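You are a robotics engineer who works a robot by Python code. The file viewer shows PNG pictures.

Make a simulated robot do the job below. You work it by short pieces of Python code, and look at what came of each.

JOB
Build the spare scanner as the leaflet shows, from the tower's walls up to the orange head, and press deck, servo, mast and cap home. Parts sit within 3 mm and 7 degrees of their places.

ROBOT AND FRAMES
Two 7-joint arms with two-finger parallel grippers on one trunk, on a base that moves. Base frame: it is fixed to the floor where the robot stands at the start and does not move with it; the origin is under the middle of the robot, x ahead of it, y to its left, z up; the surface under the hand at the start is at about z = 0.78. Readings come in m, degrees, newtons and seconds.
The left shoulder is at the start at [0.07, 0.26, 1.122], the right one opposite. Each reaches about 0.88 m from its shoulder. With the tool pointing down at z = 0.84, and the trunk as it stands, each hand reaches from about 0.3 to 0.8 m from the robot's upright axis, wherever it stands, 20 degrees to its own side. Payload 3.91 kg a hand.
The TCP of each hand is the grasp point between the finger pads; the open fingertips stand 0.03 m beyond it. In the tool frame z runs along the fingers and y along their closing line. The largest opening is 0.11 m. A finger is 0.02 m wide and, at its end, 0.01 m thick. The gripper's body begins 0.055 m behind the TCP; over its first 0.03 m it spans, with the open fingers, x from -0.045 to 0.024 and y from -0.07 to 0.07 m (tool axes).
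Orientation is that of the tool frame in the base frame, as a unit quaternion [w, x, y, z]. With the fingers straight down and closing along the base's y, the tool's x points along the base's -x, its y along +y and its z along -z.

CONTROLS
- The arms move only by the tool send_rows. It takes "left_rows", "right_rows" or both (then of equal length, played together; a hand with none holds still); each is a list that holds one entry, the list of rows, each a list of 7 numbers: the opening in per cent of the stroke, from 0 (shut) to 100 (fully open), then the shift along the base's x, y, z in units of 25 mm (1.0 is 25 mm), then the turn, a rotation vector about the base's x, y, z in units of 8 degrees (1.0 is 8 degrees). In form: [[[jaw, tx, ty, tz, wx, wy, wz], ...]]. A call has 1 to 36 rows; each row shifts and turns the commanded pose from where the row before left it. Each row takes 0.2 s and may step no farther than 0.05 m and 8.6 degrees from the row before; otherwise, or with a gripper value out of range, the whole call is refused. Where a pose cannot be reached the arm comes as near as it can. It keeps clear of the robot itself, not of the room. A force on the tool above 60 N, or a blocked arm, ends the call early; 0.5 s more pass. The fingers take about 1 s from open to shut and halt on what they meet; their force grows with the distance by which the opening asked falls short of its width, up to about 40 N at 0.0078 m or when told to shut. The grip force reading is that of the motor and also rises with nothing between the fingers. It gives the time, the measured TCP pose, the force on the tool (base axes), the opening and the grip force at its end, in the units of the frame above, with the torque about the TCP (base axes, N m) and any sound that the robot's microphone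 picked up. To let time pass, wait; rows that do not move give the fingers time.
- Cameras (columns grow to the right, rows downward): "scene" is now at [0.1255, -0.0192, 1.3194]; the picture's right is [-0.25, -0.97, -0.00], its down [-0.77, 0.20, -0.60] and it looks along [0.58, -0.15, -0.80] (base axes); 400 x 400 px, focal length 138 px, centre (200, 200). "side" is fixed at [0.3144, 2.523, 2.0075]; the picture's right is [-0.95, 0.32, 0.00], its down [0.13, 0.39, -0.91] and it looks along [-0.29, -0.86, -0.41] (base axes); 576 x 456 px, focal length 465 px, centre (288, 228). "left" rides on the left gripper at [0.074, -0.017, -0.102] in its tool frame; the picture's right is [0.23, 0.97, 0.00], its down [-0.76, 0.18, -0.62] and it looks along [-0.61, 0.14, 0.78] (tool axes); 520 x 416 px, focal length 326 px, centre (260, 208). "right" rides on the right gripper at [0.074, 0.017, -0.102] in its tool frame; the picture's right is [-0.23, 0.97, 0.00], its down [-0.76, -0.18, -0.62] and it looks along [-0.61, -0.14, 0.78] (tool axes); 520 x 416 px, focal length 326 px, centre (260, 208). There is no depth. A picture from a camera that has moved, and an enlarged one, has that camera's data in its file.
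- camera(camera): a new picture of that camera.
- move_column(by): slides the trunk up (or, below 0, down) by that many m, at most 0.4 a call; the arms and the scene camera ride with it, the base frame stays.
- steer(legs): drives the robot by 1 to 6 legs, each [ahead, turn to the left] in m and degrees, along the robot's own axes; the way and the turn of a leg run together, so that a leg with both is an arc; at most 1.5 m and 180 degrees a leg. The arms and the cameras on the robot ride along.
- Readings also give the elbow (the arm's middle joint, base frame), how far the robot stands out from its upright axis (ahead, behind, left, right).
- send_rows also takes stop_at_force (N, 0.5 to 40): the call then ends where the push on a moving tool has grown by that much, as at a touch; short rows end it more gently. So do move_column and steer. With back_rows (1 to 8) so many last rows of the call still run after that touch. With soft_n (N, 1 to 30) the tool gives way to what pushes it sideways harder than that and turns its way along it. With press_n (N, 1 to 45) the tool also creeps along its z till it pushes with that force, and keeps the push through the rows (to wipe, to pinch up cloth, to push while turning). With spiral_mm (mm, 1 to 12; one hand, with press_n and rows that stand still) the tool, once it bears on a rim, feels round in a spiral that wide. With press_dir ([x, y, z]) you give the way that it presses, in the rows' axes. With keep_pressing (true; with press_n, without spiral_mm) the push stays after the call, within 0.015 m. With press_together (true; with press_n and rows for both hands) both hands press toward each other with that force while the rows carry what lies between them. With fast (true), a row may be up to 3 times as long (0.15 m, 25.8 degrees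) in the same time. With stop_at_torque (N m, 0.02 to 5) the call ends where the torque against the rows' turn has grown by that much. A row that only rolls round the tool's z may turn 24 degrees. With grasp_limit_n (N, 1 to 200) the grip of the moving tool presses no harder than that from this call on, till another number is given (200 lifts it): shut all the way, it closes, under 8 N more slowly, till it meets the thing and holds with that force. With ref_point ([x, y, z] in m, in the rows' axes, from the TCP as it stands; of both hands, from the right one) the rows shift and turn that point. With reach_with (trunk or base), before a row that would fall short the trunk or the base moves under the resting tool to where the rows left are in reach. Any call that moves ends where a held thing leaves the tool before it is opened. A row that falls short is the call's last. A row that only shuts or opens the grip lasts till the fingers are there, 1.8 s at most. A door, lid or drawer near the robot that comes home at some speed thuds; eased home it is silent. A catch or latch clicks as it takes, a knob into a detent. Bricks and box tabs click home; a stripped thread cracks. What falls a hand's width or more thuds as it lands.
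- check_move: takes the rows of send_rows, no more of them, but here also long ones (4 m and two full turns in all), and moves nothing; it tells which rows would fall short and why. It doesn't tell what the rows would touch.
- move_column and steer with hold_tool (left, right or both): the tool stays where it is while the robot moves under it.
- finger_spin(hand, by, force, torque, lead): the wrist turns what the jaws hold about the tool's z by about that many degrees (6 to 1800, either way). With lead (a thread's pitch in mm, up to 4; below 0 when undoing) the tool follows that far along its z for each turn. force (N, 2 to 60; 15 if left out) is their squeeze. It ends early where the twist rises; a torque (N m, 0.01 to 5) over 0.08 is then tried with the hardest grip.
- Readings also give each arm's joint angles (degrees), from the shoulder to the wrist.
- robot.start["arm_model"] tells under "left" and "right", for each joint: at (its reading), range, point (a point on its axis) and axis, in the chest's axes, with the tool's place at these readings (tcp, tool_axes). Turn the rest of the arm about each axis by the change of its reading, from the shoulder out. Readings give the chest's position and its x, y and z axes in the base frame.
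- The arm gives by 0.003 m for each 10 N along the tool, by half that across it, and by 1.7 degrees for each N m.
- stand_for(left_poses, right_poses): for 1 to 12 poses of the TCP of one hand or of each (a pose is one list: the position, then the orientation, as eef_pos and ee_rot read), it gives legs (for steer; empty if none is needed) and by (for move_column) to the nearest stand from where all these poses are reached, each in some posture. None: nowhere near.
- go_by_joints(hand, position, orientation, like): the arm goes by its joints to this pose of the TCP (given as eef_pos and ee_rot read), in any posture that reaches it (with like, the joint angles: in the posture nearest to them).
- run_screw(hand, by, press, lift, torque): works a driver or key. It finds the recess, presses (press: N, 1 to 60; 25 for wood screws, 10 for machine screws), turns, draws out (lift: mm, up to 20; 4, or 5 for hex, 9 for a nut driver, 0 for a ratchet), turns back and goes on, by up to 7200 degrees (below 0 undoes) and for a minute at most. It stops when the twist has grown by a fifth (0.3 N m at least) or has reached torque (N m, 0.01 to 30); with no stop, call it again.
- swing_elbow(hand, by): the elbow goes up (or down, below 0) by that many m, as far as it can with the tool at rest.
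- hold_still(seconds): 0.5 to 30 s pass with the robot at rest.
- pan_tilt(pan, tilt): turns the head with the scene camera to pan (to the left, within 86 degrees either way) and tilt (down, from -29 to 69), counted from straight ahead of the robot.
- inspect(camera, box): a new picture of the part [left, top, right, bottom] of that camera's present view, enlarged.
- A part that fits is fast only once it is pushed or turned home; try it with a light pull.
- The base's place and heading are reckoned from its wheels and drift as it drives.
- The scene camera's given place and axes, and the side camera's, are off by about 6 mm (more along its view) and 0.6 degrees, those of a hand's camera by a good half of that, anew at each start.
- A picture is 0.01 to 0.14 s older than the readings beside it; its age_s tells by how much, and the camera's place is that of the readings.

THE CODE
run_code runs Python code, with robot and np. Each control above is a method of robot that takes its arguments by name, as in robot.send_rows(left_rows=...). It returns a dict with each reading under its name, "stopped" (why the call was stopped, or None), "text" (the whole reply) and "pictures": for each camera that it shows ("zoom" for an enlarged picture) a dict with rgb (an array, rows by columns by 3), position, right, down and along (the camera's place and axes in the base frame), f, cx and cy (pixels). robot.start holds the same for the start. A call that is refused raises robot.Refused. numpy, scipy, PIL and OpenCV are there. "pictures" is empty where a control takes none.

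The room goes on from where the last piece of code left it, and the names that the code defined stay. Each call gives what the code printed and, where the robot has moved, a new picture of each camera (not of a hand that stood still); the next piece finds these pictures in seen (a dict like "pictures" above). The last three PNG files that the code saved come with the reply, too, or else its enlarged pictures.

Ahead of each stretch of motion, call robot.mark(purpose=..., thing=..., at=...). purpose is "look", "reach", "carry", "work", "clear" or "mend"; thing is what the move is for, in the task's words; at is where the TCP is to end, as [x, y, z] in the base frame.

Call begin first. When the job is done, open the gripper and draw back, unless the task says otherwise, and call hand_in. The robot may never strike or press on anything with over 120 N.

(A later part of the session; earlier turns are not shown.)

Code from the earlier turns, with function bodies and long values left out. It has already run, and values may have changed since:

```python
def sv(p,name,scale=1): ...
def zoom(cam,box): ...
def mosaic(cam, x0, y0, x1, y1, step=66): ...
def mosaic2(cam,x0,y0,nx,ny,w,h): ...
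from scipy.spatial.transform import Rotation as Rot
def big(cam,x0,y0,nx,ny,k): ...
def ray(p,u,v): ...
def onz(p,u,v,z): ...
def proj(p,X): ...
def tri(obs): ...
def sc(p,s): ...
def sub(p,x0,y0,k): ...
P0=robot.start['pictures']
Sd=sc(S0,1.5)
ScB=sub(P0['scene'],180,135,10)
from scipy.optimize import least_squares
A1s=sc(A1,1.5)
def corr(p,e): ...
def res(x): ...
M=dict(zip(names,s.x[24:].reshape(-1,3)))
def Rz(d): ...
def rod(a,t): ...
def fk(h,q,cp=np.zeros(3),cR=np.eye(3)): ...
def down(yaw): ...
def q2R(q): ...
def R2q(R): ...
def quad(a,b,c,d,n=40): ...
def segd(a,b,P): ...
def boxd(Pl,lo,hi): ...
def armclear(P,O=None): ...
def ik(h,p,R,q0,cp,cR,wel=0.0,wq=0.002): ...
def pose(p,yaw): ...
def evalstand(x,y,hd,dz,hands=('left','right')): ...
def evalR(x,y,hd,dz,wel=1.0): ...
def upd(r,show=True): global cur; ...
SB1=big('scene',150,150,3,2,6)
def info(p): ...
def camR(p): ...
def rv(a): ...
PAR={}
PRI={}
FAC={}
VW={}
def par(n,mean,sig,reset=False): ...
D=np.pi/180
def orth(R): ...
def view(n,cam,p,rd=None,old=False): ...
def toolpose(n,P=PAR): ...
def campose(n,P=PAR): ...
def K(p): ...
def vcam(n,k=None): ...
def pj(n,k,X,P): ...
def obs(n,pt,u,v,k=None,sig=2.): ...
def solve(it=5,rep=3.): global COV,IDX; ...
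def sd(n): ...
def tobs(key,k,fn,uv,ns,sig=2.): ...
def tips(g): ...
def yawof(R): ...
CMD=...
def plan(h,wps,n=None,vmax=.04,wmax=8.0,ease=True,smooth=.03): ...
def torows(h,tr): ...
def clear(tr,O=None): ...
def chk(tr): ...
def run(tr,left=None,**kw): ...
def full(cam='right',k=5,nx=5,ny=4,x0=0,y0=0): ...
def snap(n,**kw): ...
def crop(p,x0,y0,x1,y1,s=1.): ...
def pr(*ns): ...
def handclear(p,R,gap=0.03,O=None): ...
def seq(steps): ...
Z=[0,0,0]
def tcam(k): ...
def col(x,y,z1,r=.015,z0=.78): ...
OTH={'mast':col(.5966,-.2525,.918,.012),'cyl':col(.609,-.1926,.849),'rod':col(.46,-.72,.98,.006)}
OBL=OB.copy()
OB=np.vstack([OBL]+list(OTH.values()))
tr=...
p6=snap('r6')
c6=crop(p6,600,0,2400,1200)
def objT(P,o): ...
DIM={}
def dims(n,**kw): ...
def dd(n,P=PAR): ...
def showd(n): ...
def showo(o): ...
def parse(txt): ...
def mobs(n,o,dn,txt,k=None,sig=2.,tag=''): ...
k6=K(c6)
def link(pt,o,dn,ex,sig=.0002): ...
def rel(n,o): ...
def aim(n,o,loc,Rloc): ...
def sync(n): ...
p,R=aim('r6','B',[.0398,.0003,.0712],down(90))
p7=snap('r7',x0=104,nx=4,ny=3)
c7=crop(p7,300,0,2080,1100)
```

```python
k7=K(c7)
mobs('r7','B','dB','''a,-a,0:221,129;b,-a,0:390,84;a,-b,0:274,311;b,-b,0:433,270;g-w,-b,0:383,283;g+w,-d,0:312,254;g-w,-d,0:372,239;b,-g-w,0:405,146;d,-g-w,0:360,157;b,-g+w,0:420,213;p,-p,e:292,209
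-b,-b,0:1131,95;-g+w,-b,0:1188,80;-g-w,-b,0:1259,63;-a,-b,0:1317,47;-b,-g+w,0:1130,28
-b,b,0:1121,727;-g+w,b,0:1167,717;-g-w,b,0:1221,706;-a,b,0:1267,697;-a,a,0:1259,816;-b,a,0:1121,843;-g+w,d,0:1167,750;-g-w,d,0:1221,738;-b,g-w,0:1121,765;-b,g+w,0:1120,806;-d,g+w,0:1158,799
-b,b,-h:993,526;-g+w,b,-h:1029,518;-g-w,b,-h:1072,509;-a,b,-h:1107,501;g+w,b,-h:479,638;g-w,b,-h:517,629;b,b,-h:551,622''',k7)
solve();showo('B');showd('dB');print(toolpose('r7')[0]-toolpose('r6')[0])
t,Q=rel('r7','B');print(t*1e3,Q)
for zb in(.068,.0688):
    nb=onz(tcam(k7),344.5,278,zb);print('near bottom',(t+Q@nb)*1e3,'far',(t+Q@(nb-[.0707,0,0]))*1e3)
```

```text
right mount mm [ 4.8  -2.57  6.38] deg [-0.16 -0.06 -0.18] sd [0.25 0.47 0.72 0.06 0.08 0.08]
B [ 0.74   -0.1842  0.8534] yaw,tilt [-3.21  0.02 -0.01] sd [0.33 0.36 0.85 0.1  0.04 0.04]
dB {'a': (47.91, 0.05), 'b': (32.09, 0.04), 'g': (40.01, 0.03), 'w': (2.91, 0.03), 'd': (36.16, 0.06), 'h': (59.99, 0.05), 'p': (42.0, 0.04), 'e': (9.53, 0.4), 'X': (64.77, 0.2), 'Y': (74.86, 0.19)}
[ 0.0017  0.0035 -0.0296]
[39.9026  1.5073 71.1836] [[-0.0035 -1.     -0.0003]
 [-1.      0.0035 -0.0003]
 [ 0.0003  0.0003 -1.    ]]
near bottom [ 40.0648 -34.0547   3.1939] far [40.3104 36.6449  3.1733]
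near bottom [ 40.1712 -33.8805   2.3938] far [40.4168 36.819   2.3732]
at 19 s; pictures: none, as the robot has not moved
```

```python
sync('r7');q,Q=objT(PAR,'B');d=Q@[-.00025,-.00135,0]
steps=[(d+[0,0,-.0005],None,[0,0,.2]),([0,0,-.0005],None)]+[([0,0,-.0012],None)]*4+[([0,0,-.003],None)]+[([0,0,-.005],None)]*10+[([0,0,-.002],None)]+[([0,0,-.001],None)]*3
tr=seq(steps);print((tr[-1][0]-q)@Q)
robot.mark(purpose='carry',thing="tower's back wall",at=tr[-1][0].tolist())
r=run(tr,stop_at_force=4)
p8=snap('r8',x0=104,nx=4,ny=3);c8=crop(p8,200,0,2080,1248);sv(c8,'a.png');print(VW['r8']['p'],rel('r8','B'))
```

```text
[0.0396 0.0001 0.0074]
t 23.9 stop None p [0.7792, -0.1853, 0.8632] q [0.0, -0.689, 0.725, -0.001] F [-0.6, 0.2, 0.1] T [-0.04, 0.04, 0.02] gap 0.0036 40.1 J [87.2, 53.5, -123.3, 79.2, -54.6, 4.6, 60.5] elb [0.6396, -0.3201, 1.2606] chest [0.0916, 0.0001, 1.2904] clr 0.124
   right joints allow a turn about the tool's z of [120.0, -240.0]
  meas-cmd mm [-0.4  1.   2.4] deg [-0.08 -0.09  0.29]
[ 0.7795 -0.1851  0.8633] (array([0.0395, 0.0013, 0.0099]), array([[ 0.0034, -1.    , -0.0001],
       [-1.    , -0.0034, -0.0009],
       [ 0.0009,  0.0001, -1.    ]]))
at 24 s; pictures: scene, right, side, a.png
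```

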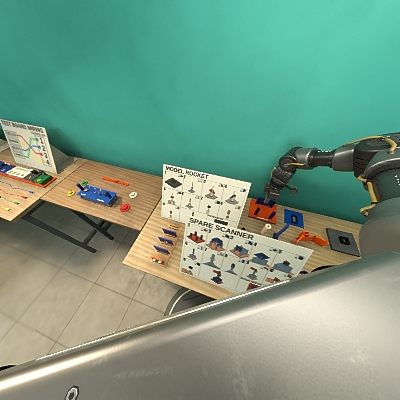

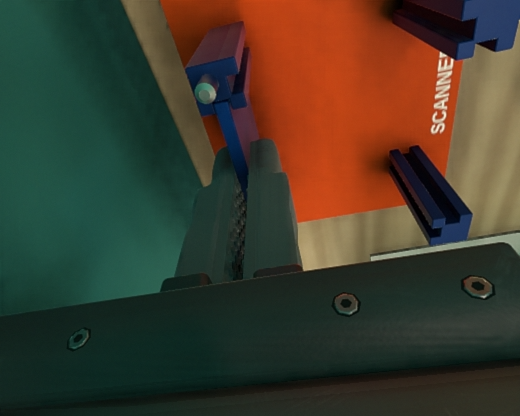

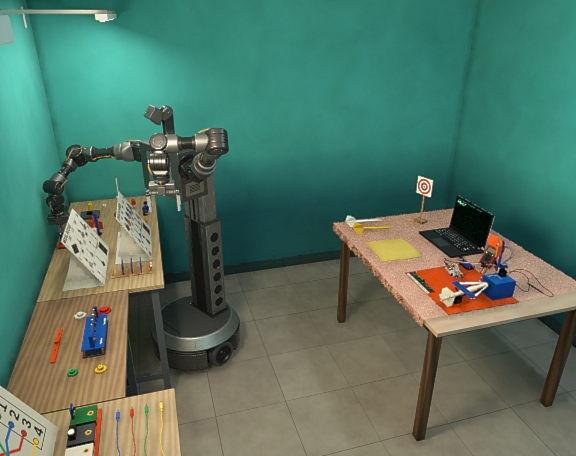

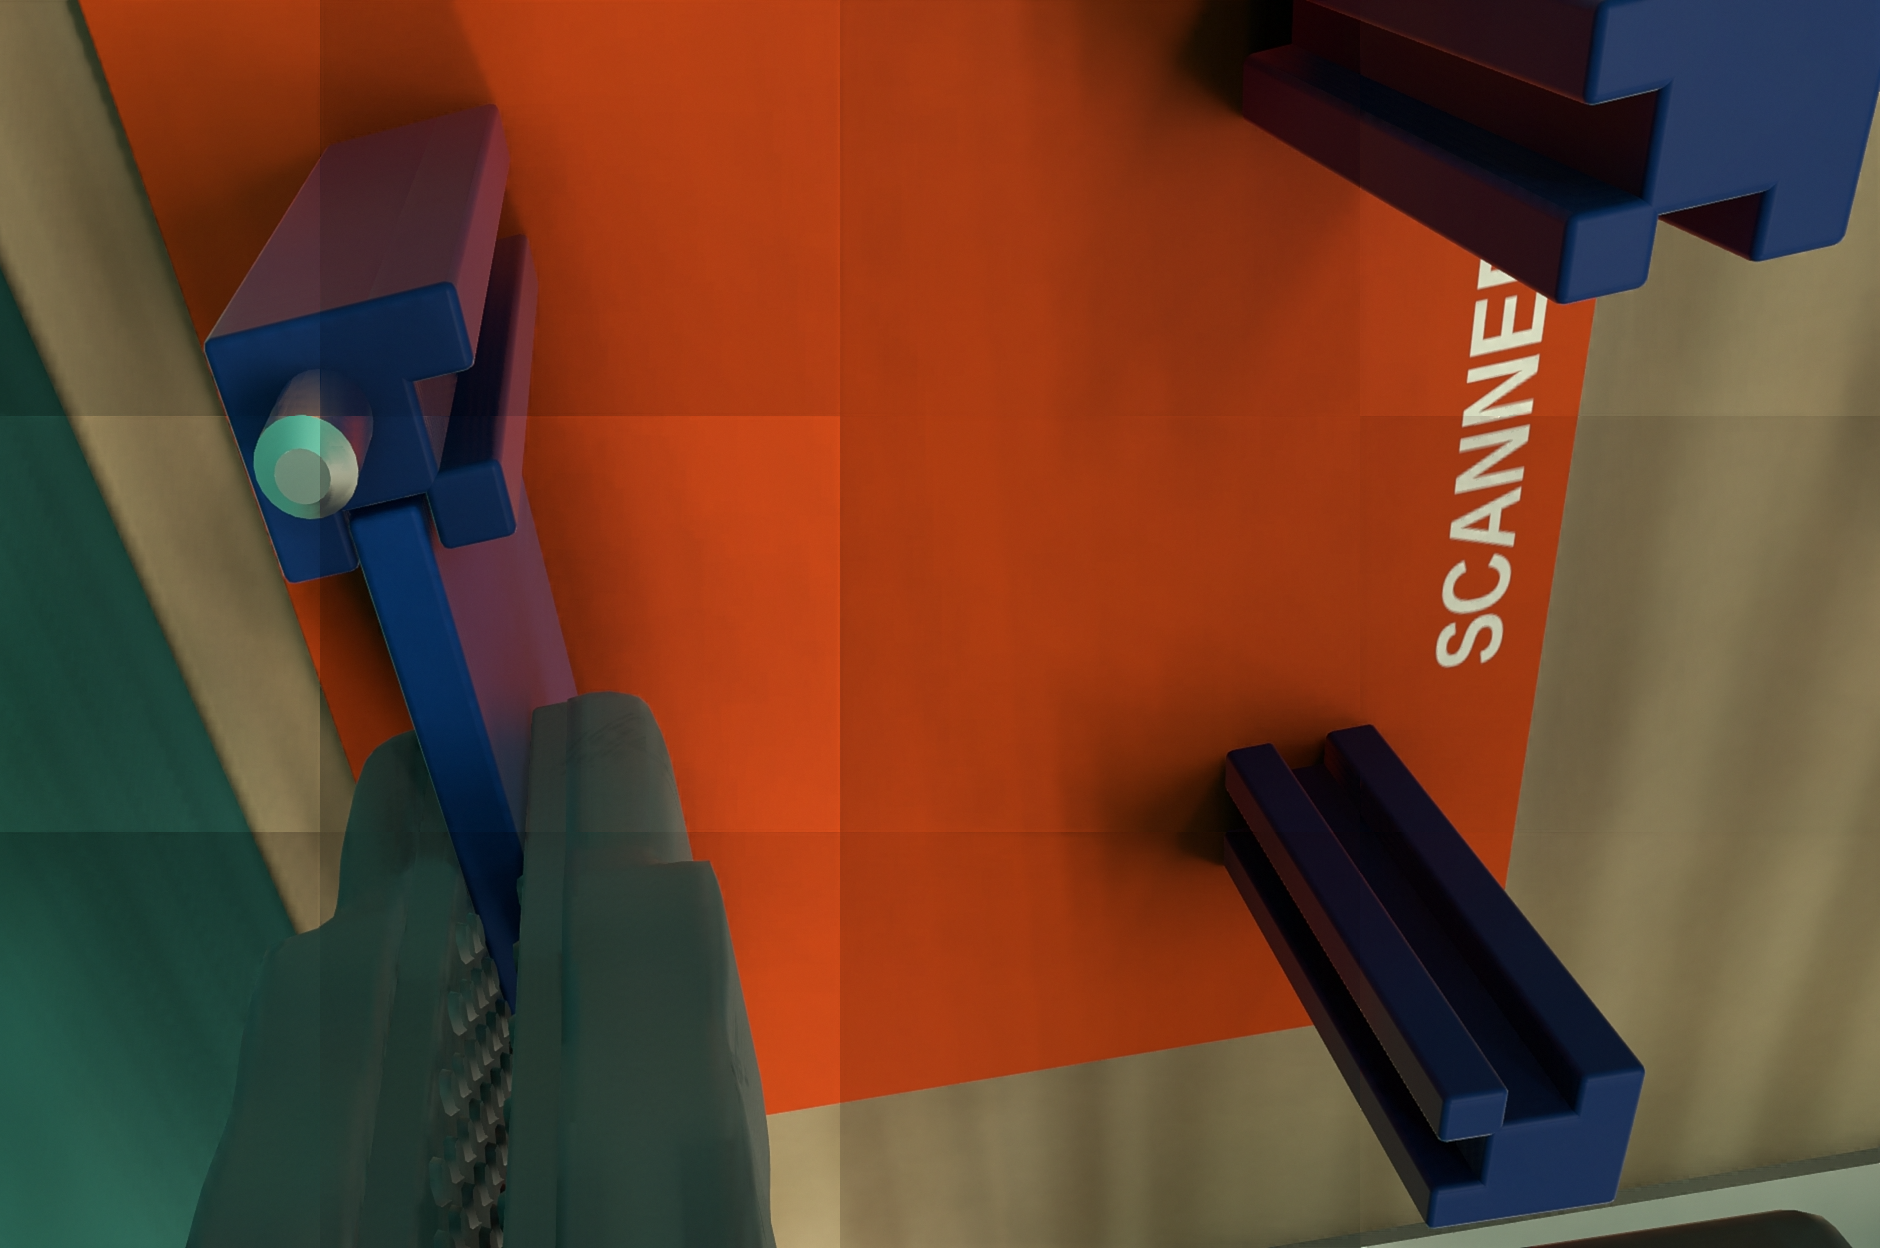

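```python
print(r['text'])
k8=K(c8)
mobs('r8','B','dB','''a,-a,0:203,341;b,-a,0:454,279;a,-b,0:287,586;b,-b,0:517,533;g-w,-b,0:444,550;g+w,-b,0:360,569;g+w,-d,0:342,511;g-w,-d,0:428,491;b,-g-w,0:476,365;d,-g-w,0:412,380;b,-g+w,0:499,457;p,-p,e:302,476
-b,-b,0:1557,306;-g+w,-b,0:1645,286;-g-w,-b,0:1754,262;-a,-b,0:1844,241;-b,-g+w,0:1569,216;-b,-g-w,0:1585,106;-g-w,-d,0:1770,189
-b,b,0:1445,1101;-g+w,b,0:1507,1090;-g-w,b,0:1584,1077;-a,b,0:1646,1066;-a,a,0:1614,1202;-b,a,0:1428,1229;-g-w,d,0:1577,1113;-b,g-w,0:1439,1143;-b,g+w,0:1433,1190
-b,b,-h:1227,751;-g+w,b,-h:1272,742;-g-w,b,-h:1327,732;-a,b,-h:1373,723;b,-a,-h:497,103''',k8)
solve();showo('B');showd('dB');print(toolpose('r8')[0]-toolpose('r7')[0],PAR['v_r8'])
t,Q=rel('r8','B');print(t*1e3,Q)
for zb in(.008,.0088):
    nb=onz(tcam(k8),386,510,zb);print('near top',(t+Q@nb)*1e3,'far',(t+Q@(nb-[.0707,0,0]))*1e3)
pr('w4','w4r','w3','w3r');print(toolpose('r5'))
```

```text
t: 23.9
left_eef_pos: [0.2229, 0.5799, 1.251]
left_ee_rot: [0.0, -0.642, 0.767, 0.0]
left_contact_force: [-0.5, 0.5, 0.3]
left_ft_torque: [0.03, 0.03, -0.01]
left_finger_gap: 0.1101
left_finger_force: 0.1
left_joint angles: [158.1, 53.0, -141.0, 116.0, -83.9, 35.3, -172.5]
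left_elbow: [-0.0252, 0.568, 1.5074]
right_eef_pos: [0.7792, -0.1853, 0.8632]
right_ee_rot: [0.0, -0.689, 0.725, -0.001]
right_contact_force: [-0.6, 0.2, 0.1]
right_ft_torque: [-0.04, 0.04, 0.02]
right_finger_gap: 0.0036
right_finger_force: 40.1
right_joint angles: [87.2, 53.5, -123.3, 79.2, -54.6, 4.6, 60.5]
right_elbow: [0.6396, -0.3201, 1.2606]
right joints allow a turn about the tool's z of: [120.0, -240.0]
trunk travel left (down, up): [-0.801, 0.139]
robot x, y, heading: [0.0934, -0.0024, 29.9]
stands out: [0.565, 0.284, 0.634, 0.626]
chest position: [0.0916, 0.0001, 1.2904]
chest axes: [[0.8672, 0.498, -0.0001], [-0.498, 0.8672, 0.0], [0.0001, 0.0001, 1.0]]
head pan, tilt: [-14.2, 53.0]
right mount mm [ 4.75 -2.62  6.29] deg [-0.18 -0.04 -0.19] sd [0.24 0.47 0.72 0.05 0.07 0.08]
B [ 0.7399 -0.184   0.8539] yaw,tilt [-3.21  0.02 -0.01] sd [0.28 0.34 0.83 0.1  0.04 0.04]
dB {'a': (47.9, 0.04), 'b': (32.07, 0.03), 'g': (40.0, 0.03), 'w': (2.93, 0.02), 'd': (36.12, 0.05), 'h': (59.99, 0.05), 'p': (42.0, 0.04), 'e': (10.14, 0.25), 'X': (64.76, 0.2), 'Y': (74.83, 0.19)}
[-0.0001 -0.0011 -0.0624] [ 0.0002 -0.0006 -0.0008  0.0002 -0.0005  0.0011]
[39.8819  0.4566  8.5818] [[ 0.0045 -1.      0.0004]
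 [-1.     -0.0045 -0.0009]
 [ 0.0009 -0.0004 -1.    ]]
near top [ 39.9146 -35.6796   0.6132] far [39.5985 35.0197  0.5517]
near top [ 40.0778 -35.407   -0.1869] far [39.7616 35.2923 -0.2485]
w4 [0.5009 0.3119 0.8439] [0.4 0.7 1.1]
w4r [0.4989 0.2415 0.8433] [0.4 0.5 1.7]
w3 [0.4561 0.3132 0.8437] [0.3 0.6 1. ]
w3r [0.4542 0.2429 0.8432] [0.3 0.4 1.2]
(array([0.4994, 0.2779, 0.8515]), array([[-0.029 , -0.9996, -0.0002],
       [-0.9996,  0.029 , -0.0026],
       [ 0.0026,  0.0001, -1.    ]]))
at 24 s; pictures: none, as the robot has not moved
```

```python
for n in VW:
    if VW[n]['cam']=='right':PRI['v_'+n]=(np.zeros(6),np.array([.0006]*3+[.08*D]*3))
_view=view
def view(n,cam,p,rd=None,old=False):
    _view(n,cam,p,rd,old)
    if cam=='right':PRI['v_'+n]=(np.zeros(6),np.array([.0006]*3+[.08*D]*3))
vs=vcam('s0',K(A1s));lp=P0['left']
uv=np.array([(432,376),(600,287),(708,437),(545,532)])
def f(x):
    c=x[:3];s_=x[3];r_,d_=lp['right'],lp['down']
    return (proj(vs,[c+s_*(r_+d_),c+s_*(-r_+d_),c+s_*(-r_-d_),c+s_*(r_-d_)])-uv).ravel()
for L in(.015,.02,.025,.03):
    c=lp['position']-L*lp['along'];s_=least_squares(lambda x:f(np.r_[c,x]),[.012])
    print(L,s_.x,s_.fun.round(),'max x',.3784-(c[0]-s_.x[0]*(.2285+.761)))
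SD=big('side',30,110,1,2,6);sv(SD,'a.png',1.5)
```

```text
0.015 [0.0116] [51. -8. 70. 34. 30. 46. 11.  4.] max x 0.09417602929640884
0.02 [0.0112] [ 38. -19.  57.  24.  17.  35.  -3.  -8.] max x 0.09682923190231613
0.025 [0.0108] [ 24. -30.  42.  13.   2.  24. -17. -20.] max x 0.09948267229480195
0.03 [0.0104] [  9. -42.  27.   2. -14.  12. -32. -33.] max x 0.1021363760992941
at 24 s; pictures: a.png
```

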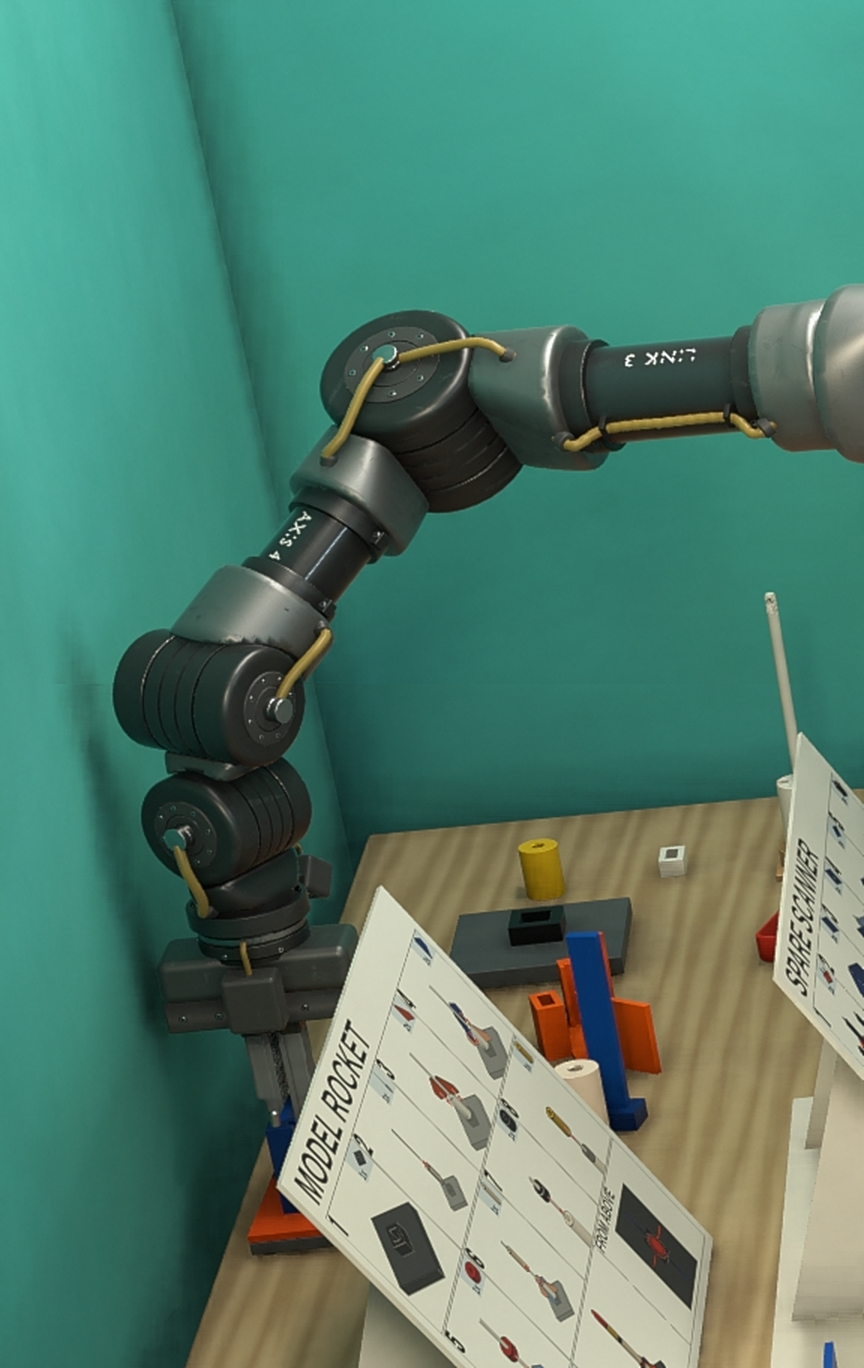

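```python
o1,d1=ray(vcam('d0',K(Sd)),310,240);o2,d2=ray(vcam('s1',K(sc(SB1,1.5))),1290,60)
tt=np.linalg.solve(np.c_[d1[:2],-d2[:2]],(o2-o1)[:2]);cw=o1+d1*tt[0];print('room corner',cw,M['T_corner'])
def wallx(y):return cw[0]+(y-cw[1])*np.tan(1.8*D)
print(wallx(-.19))
OTH['room']=np.array([[wallx(y),y,z] for y in np.arange(-.8,.4,.01) for z in np.arange(.8,1.4,.01)])
OTH['room2']=np.array([[x,cw[1]+(cw[0]-x)*np.tan(1.8*D),z] for x in np.arange(0,.8,.015) for z in np.arange(.8,1.5,.015)])
rodtop,e_=tri([(vcam('d0',K(sc(SD,1.5))),770,595),(vcam('s1',K(sc(SB1,1.5))),1524,266),(vcam('s0',K(ScB)),1695,133)]);print(rodtop,e_)
OTH['rod']=col(rodtop[0],rodtop[1],rodtop[2],.006)
def setob(*skip):
    global OB
    OB=np.vstack([OBL]+[v for k_,v in OTH.items() if k_ not in skip])
setob();HELD=None
sync('r8');c=CMD['right']['p']
def wallgrip(a,b,off):
    m=(M[a]+M[b])/2;u=M[a]-M[b];u[2]=0;u/=np.linalg.norm(u)
    return np.r_[(m+u*off)[:2],.8515],np.degrees(np.arctan2(u[1],u[0]))
g,yw=wallgrip('w3','w3r',.008);print(g,yw)
def chain(*parts):
    """parts: callables giving trajectories, each starting where the last one ended"""
    keep=dict(CMD['right']);out=[]
    for f_ in parts:
        t_=f_();out+=t_;CMD['right']=dict(p=t_[-1][0].copy(),R=t_[-1][1].copy(),jaw=t_[-1][2])
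    CMD['right']=keep;return out
tr=chain(lambda:seq([(Z,.022)]),lambda:plan('right',[(c+[0,0,.06],None,None),([.66,-.17,1.02],None,None),([.58,-.09,1.05],None,None),([.575,.12,1.05],down(yw),None),([.55,.28,1.0],None,None),([.48,.295,.945],None,None),(g+[0,0,.06],None,None),(g,None,None)]))
chk(tr)
```

```text
room corner [ 0.8316 -0.9086  0.8902] [ 0.8051 -0.8791  0.7742]
0.854175118383737
[ 0.4716 -0.6984  0.9989] [0.0004, 0.0007, 0.0009]
[0.4554 0.2861 0.8515] 88.41131765313902
26 rows {'fing': (0.047, [0.78, -0.19, 0.86]), 'body': (0.004, [0.78, -0.19, 0.88]), 'cam': (0.017, [0.46, 0.29, 0.85])}
every row is in reach
at 24 s; pictures: scene, side
```

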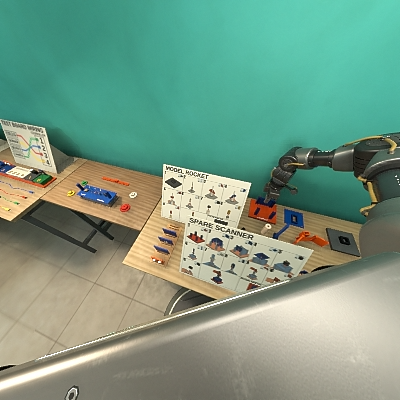

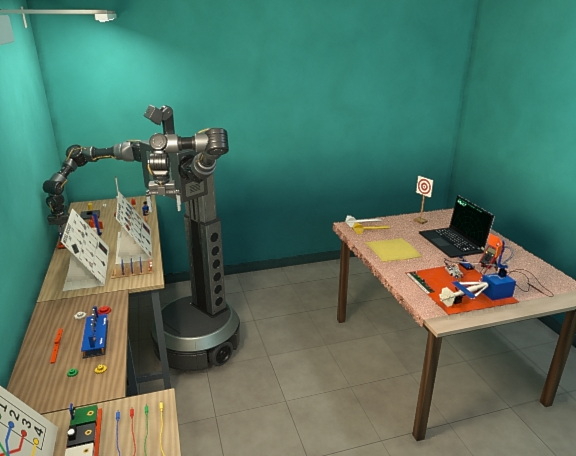

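```python
robot.mark(purpose='clear',thing="tower's back wall",at=c.tolist())
run(tr[:1])
robot.mark(purpose='reach',thing="tower's left wall",at=g.tolist())
r=run(tr[1:])
p9=snap('r9',x0=104,nx=4,ny=4);c9=crop(p9,200,0,2080,1400);sv(c9,'a.png');k9=K(c9)
for n in('w3','w3r','w2','w2r'):print(n,pj('r9',k9,M[n],PAR))
```

```text
t 24.7 stop None p [0.7787, -0.1854, 0.8629] q [0.0, -0.689, 0.725, -0.001] F [-0.3, -0.5, 0.3] T [0.0, 0.01, -0.01] gap 0.0217 0.0 J [87.1, 53.6, -123.3, 79.4, -54.6, 4.5, 60.5] elb [0.6396, -0.3201, 1.2606] chest [0.0916, 0.0002, 1.2904] clr 0.031
   left_mean force [-0.13, -0.01, 0.07]
   right_mean force [-0.23, 0.02, 0.15]
   right joints allow a turn about the tool's z of [120.0, -240.0]
  meas-cmd mm [-1.   0.4  0.4] deg [-0.05 -0.05  0.04]
t 30.2 stop None p [0.4528, 0.2855, 0.8497] q [-0.001, -0.697, 0.717, 0.0] F [0.1, 0.2, -0.8] T [-0.01, 0.01, -0.01] gap 0.0217 0.0 J [82.4, -14.9, -119.6, 73.1, -61.6, 0.8, 121.5] elb [0.5282, 0.093, 1.2252] chest [0.0914, 0.0005, 1.2907] clr 0.072
   right joints allow a turn about the tool's z of [60.0, -310.0]
  meas-cmd mm [-2.6 -0.6 -1.8] deg [-0.08  0.08 -0.03]
w3 [ 576.5659 1224.4289]
w3r [319.6975 430.3947]
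w2 [1102.318  1132.3282]
w2r [1056.7553  261.8671]
at 30 s; pictures: scene, right, side, a.png
```

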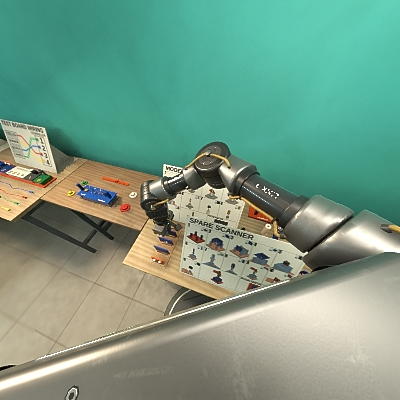

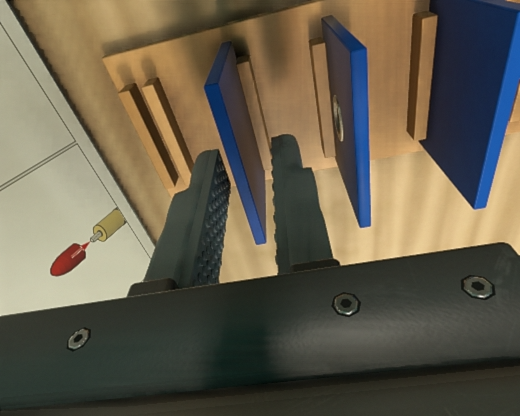

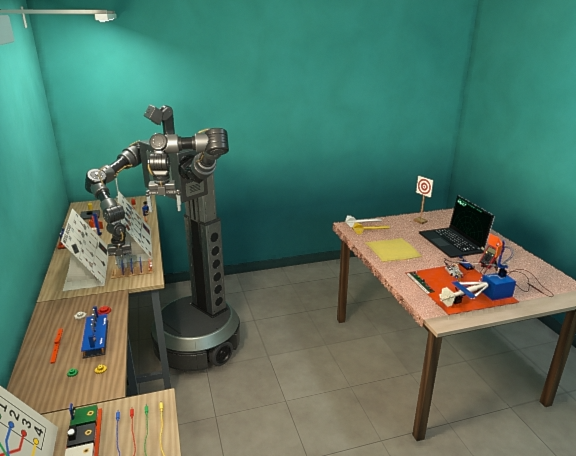

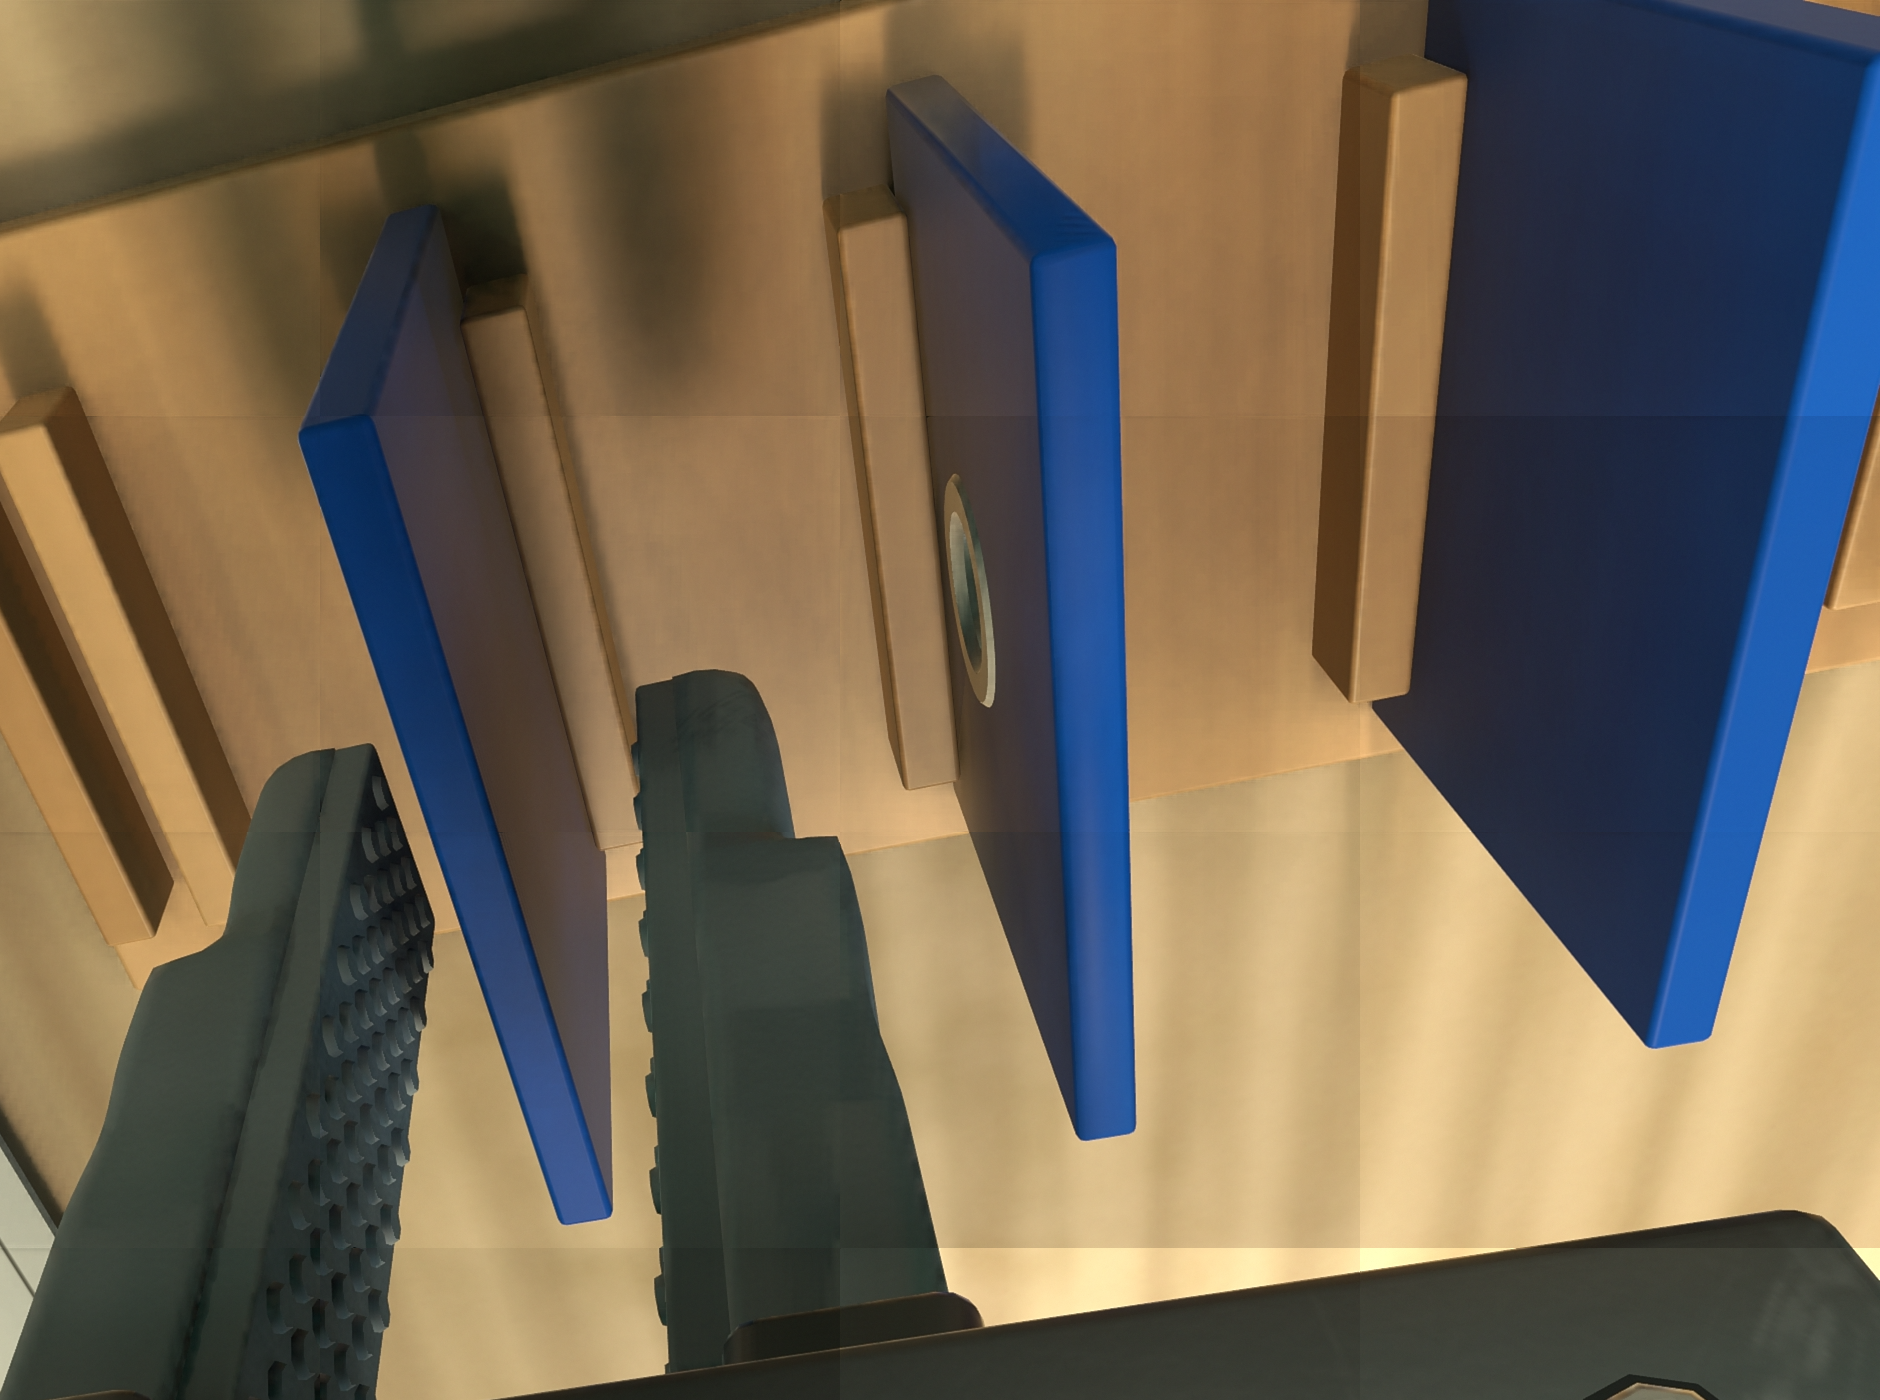

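```python
M['w2b']=M['w2r']-[0,0,.06]
for n,(u,v) in dict(w3r=(335,422),w3=(587,1221),w2=(1109,1137),w2r=(1074,249),w1=(1679,1044),w3b=(412,209),w2b=(913,81)).items():obs('r9',n,u,v,k9)
solve();pr('w3','w3r','w2','w2r','w1','w1r')
p,R=toolpose('r9');loc=np.array([(M[n]-p)@R for n in('w3','w3r')]);print(p,loc*1e3)
sync('r9');d=R@[0,loc[:,1].mean(),0]
robot.mark(purpose='reach',thing="tower's left wall",at=(p+d).tolist())
r=run(seq([(d,.015),(Z,.012),(Z,0),(Z,0),(Z,0)]))
p10=snap('r10',x0=104,nx=4,ny=3);c10=crop(p10,200,0,2080,1248);sv(c10,'a.png');k10=K(c10)
```

```text
right mount mm [ 4.71 -2.6   6.27] deg [-0.17 -0.02 -0.21] sd [0.25 0.47 0.72 0.06 0.08 0.08]
w3 [0.4558 0.3133 0.8435] [0.4 0.6 1. ]
w3r [0.4539 0.2429 0.8428] [0.4 0.4 1. ]
w2 [0.4109 0.3148 0.8433] [0.4 0.6 1.1]
w2r [0.409  0.2443 0.843 ] [0.4 0.5 1.2]
w1 [0.3659 0.3161 0.8432] [0.5 0.6 1. ]
w1r [0.3647 0.2455 0.844 ] [0.8 0.8 4.7]
[0.4539 0.2853 0.8501] [[-28.0926  -1.206    6.4997]
 [ 42.3263  -1.2231   7.3101]]
t 31.7 stop None p [0.4548, 0.2858, 0.8501] q [-0.001, -0.697, 0.717, 0.001] F [-0.9, -0.9, 0.0] T [0.01, 0.05, 0.0] gap 0.0038 39.7 J [82.4, -14.8, -119.6, 72.8, -61.5, 1.0, 121.2] elb [0.5282, 0.093, 1.2252] chest [0.0912, 0.0005, 1.2907] clr 0.072
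   left_mean force [0.13, -0.1, 0.01]
   right_mean force [-0.76, 0.27, 0.21]
   right joints allow a turn about the tool's z of [60.0, -310.0]
  meas-cmd mm [-0.3  0.5  0.1] deg [ 0.12  0.05 -0.01]
at 32 s; pictures: scene, right, side, a.png
```

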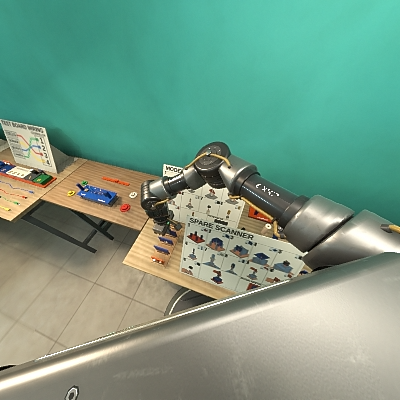

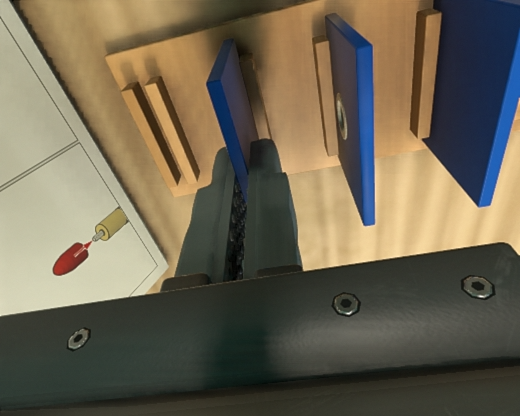

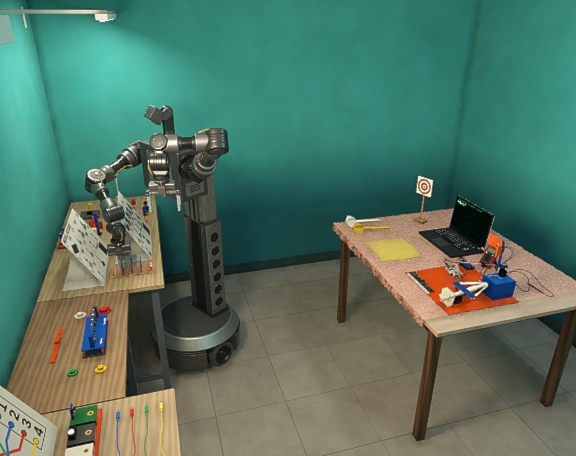

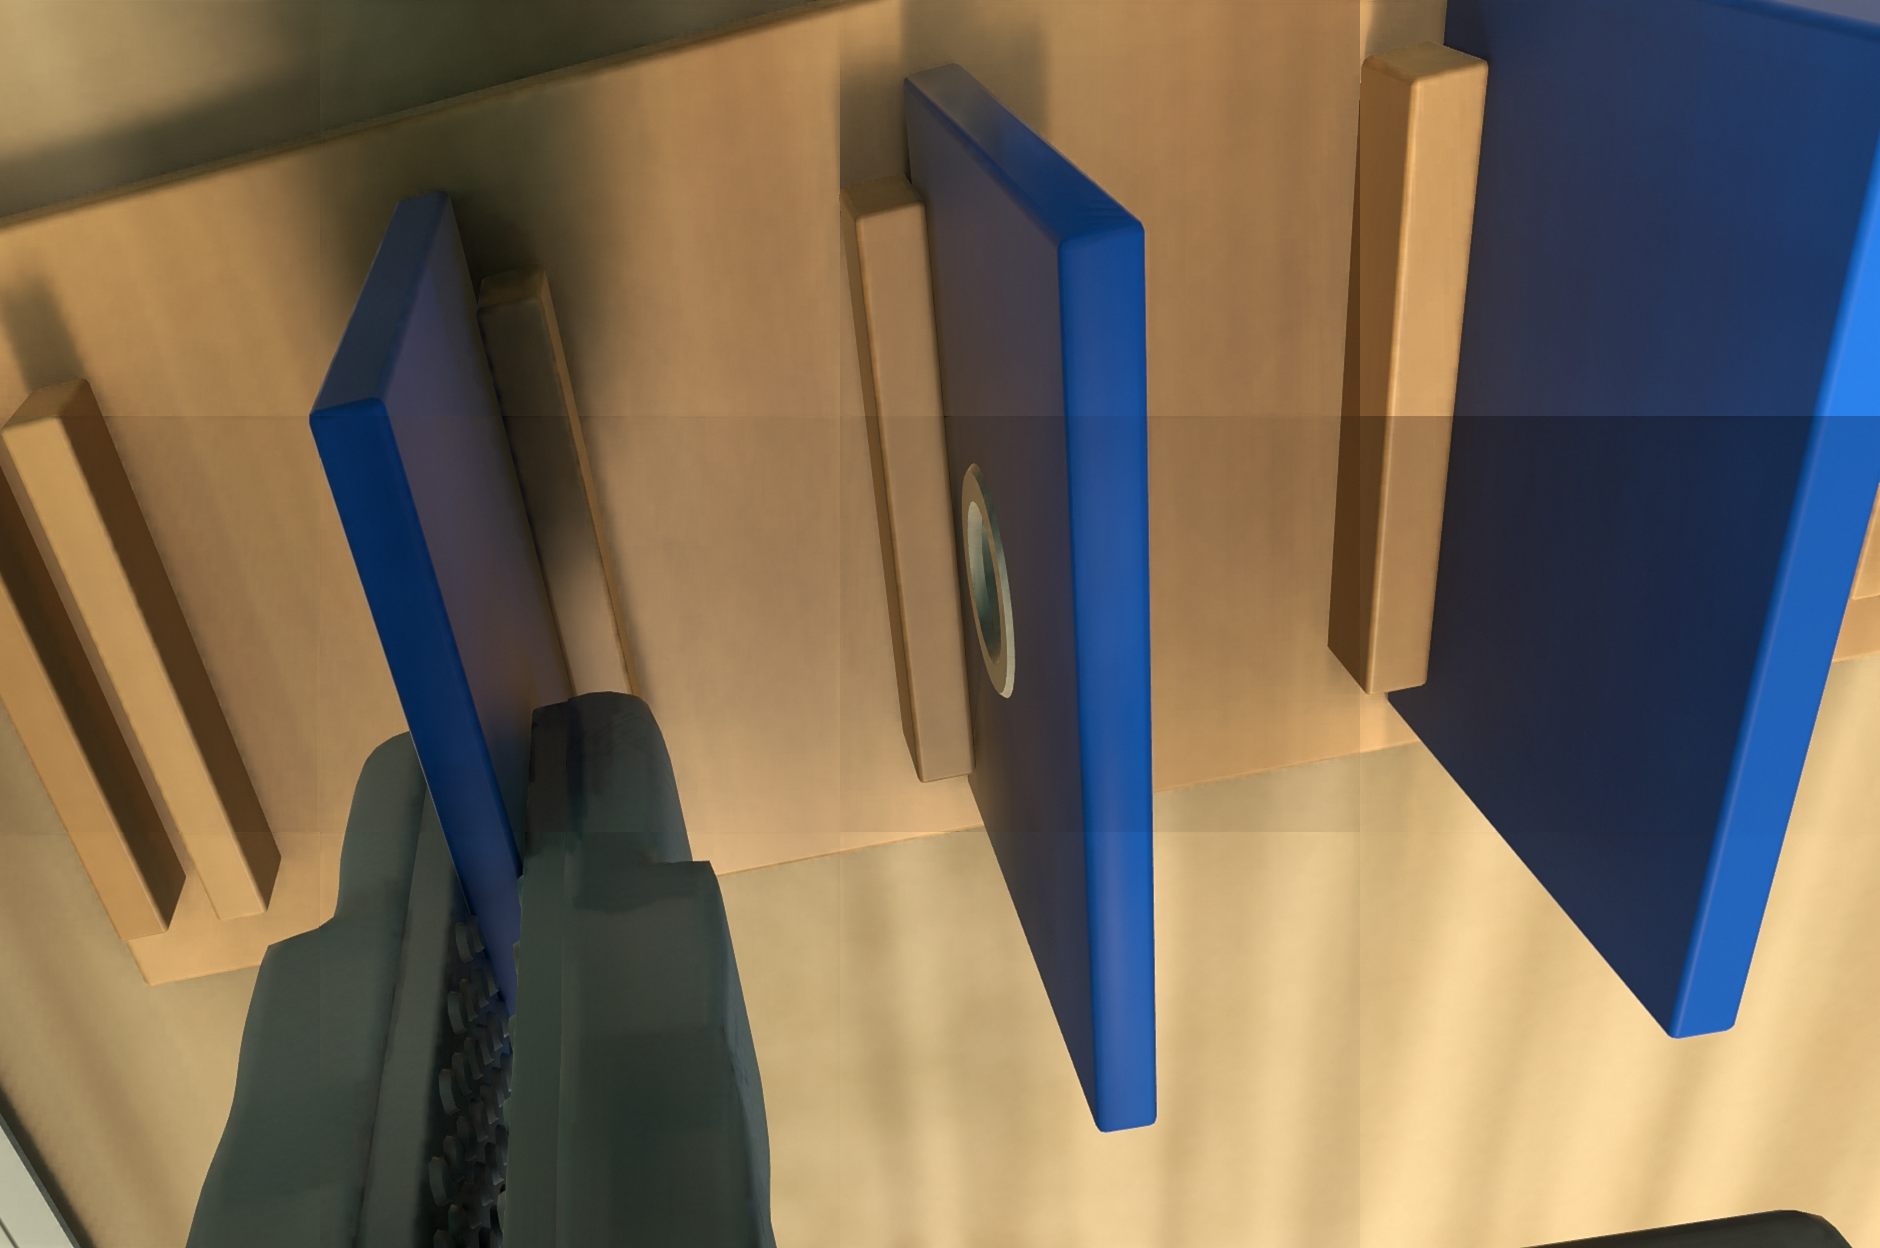

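```python
for n,(u,v) in dict(w2=(1129,1128),w2r=(1101,233),w1=(1703,1033),w2b=(931,69)).items():obs('r10',n,u,v,k10)
solve();p,R=toolpose('r10');zt=p[2]-.8430
nt=onz(tcam(k10),347,404,zt);nb=onz(tcam(k10),422,195,zt+.06);print(p,nt,nb)
sync('r10');c=CMD['right']['p'];q,Q=objT(PAR,'B')
HELD=([-.03,-.003,.006],[.045,.003,.069])
tg=q+Q@[nt[0]-.0352,.040+.0002,zt+.06+.004]
tr=plan('right',[(c+[0,0,.05],None,None),([.50,.29,.95],None,None),([.555,.26,1.0],None,None),([.575,.12,1.06],down(75),None),([.58,-.09,1.06],down(35),None),([.66,-.155,1.03],down(10),None),(tg+[0,0,.05],Q@down(0),None),(tg,None,None)])
def safe(tr,lim=.01):
    c_=clear(tr);t_=robot.check_move(right_rows=torows('right',tr))['text'];print(len(tr),'rows',c_,t_)
    return min(v[0] for v in c_.values())>=lim and t_.startswith('every row')
if safe(tr):
    robot.mark(purpose='carry',thing="tower's left wall",at=tg.tolist())
    r=run(tr)
    p11=snap('r11',x0=0,nx=4,ny=3);c11=crop(p11,0,0,1800,1200);sv(c11,'a.png');k11=K(c11);print(rel('r11','B'))
```

```text
right mount mm [ 4.69 -2.59  6.27] deg [-0.17 -0.02 -0.21] sd [0.25 0.47 0.72 0.06 0.07 0.08]
[0.4554 0.2857 0.8499] [ 0.0434 -0.0001  0.0069] [ 0.043  -0.0003  0.0669]
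24 rows {'fing': (0.065, [0.58, -0.05, 1.06]), 'body': (0.033, [0.72, -0.15, 0.99]), 'cam': (0.017, [0.46, 0.29, 0.88]), 'held': (0.038, [0.58, -0.08, 1.06])} every row is in reach
t 37.0 stop None p [0.7526, -0.1455, 0.9255] q [0.002, 0.028, 1.0, 0.0] F [0.4, 0.2, -0.3] T [-0.03, 0.0, -0.03] gap 0.0038 39.8 J [95.1, 54.1, -121.0, 92.1, -63.0, 2.0, 160.7] elb [0.6367, -0.3238, 1.2988] chest [0.0914, -0.0001, 1.2932] clr 0.057
   right joints allow a turn about the tool's z of [10.0, -340.0]
  meas-cmd mm [ 2.4 -1.2  0.8] deg [-0.02 -0.22 -0.03]
(array([0.0114, 0.0385, 0.0718]), array([[-1.    ,  0.0016,  0.0025],
       [ 0.0016,  1.    ,  0.0002],
       [-0.0025,  0.0002, -1.    ]]))
at 37 s; pictures: scene, right, side, a.png
```

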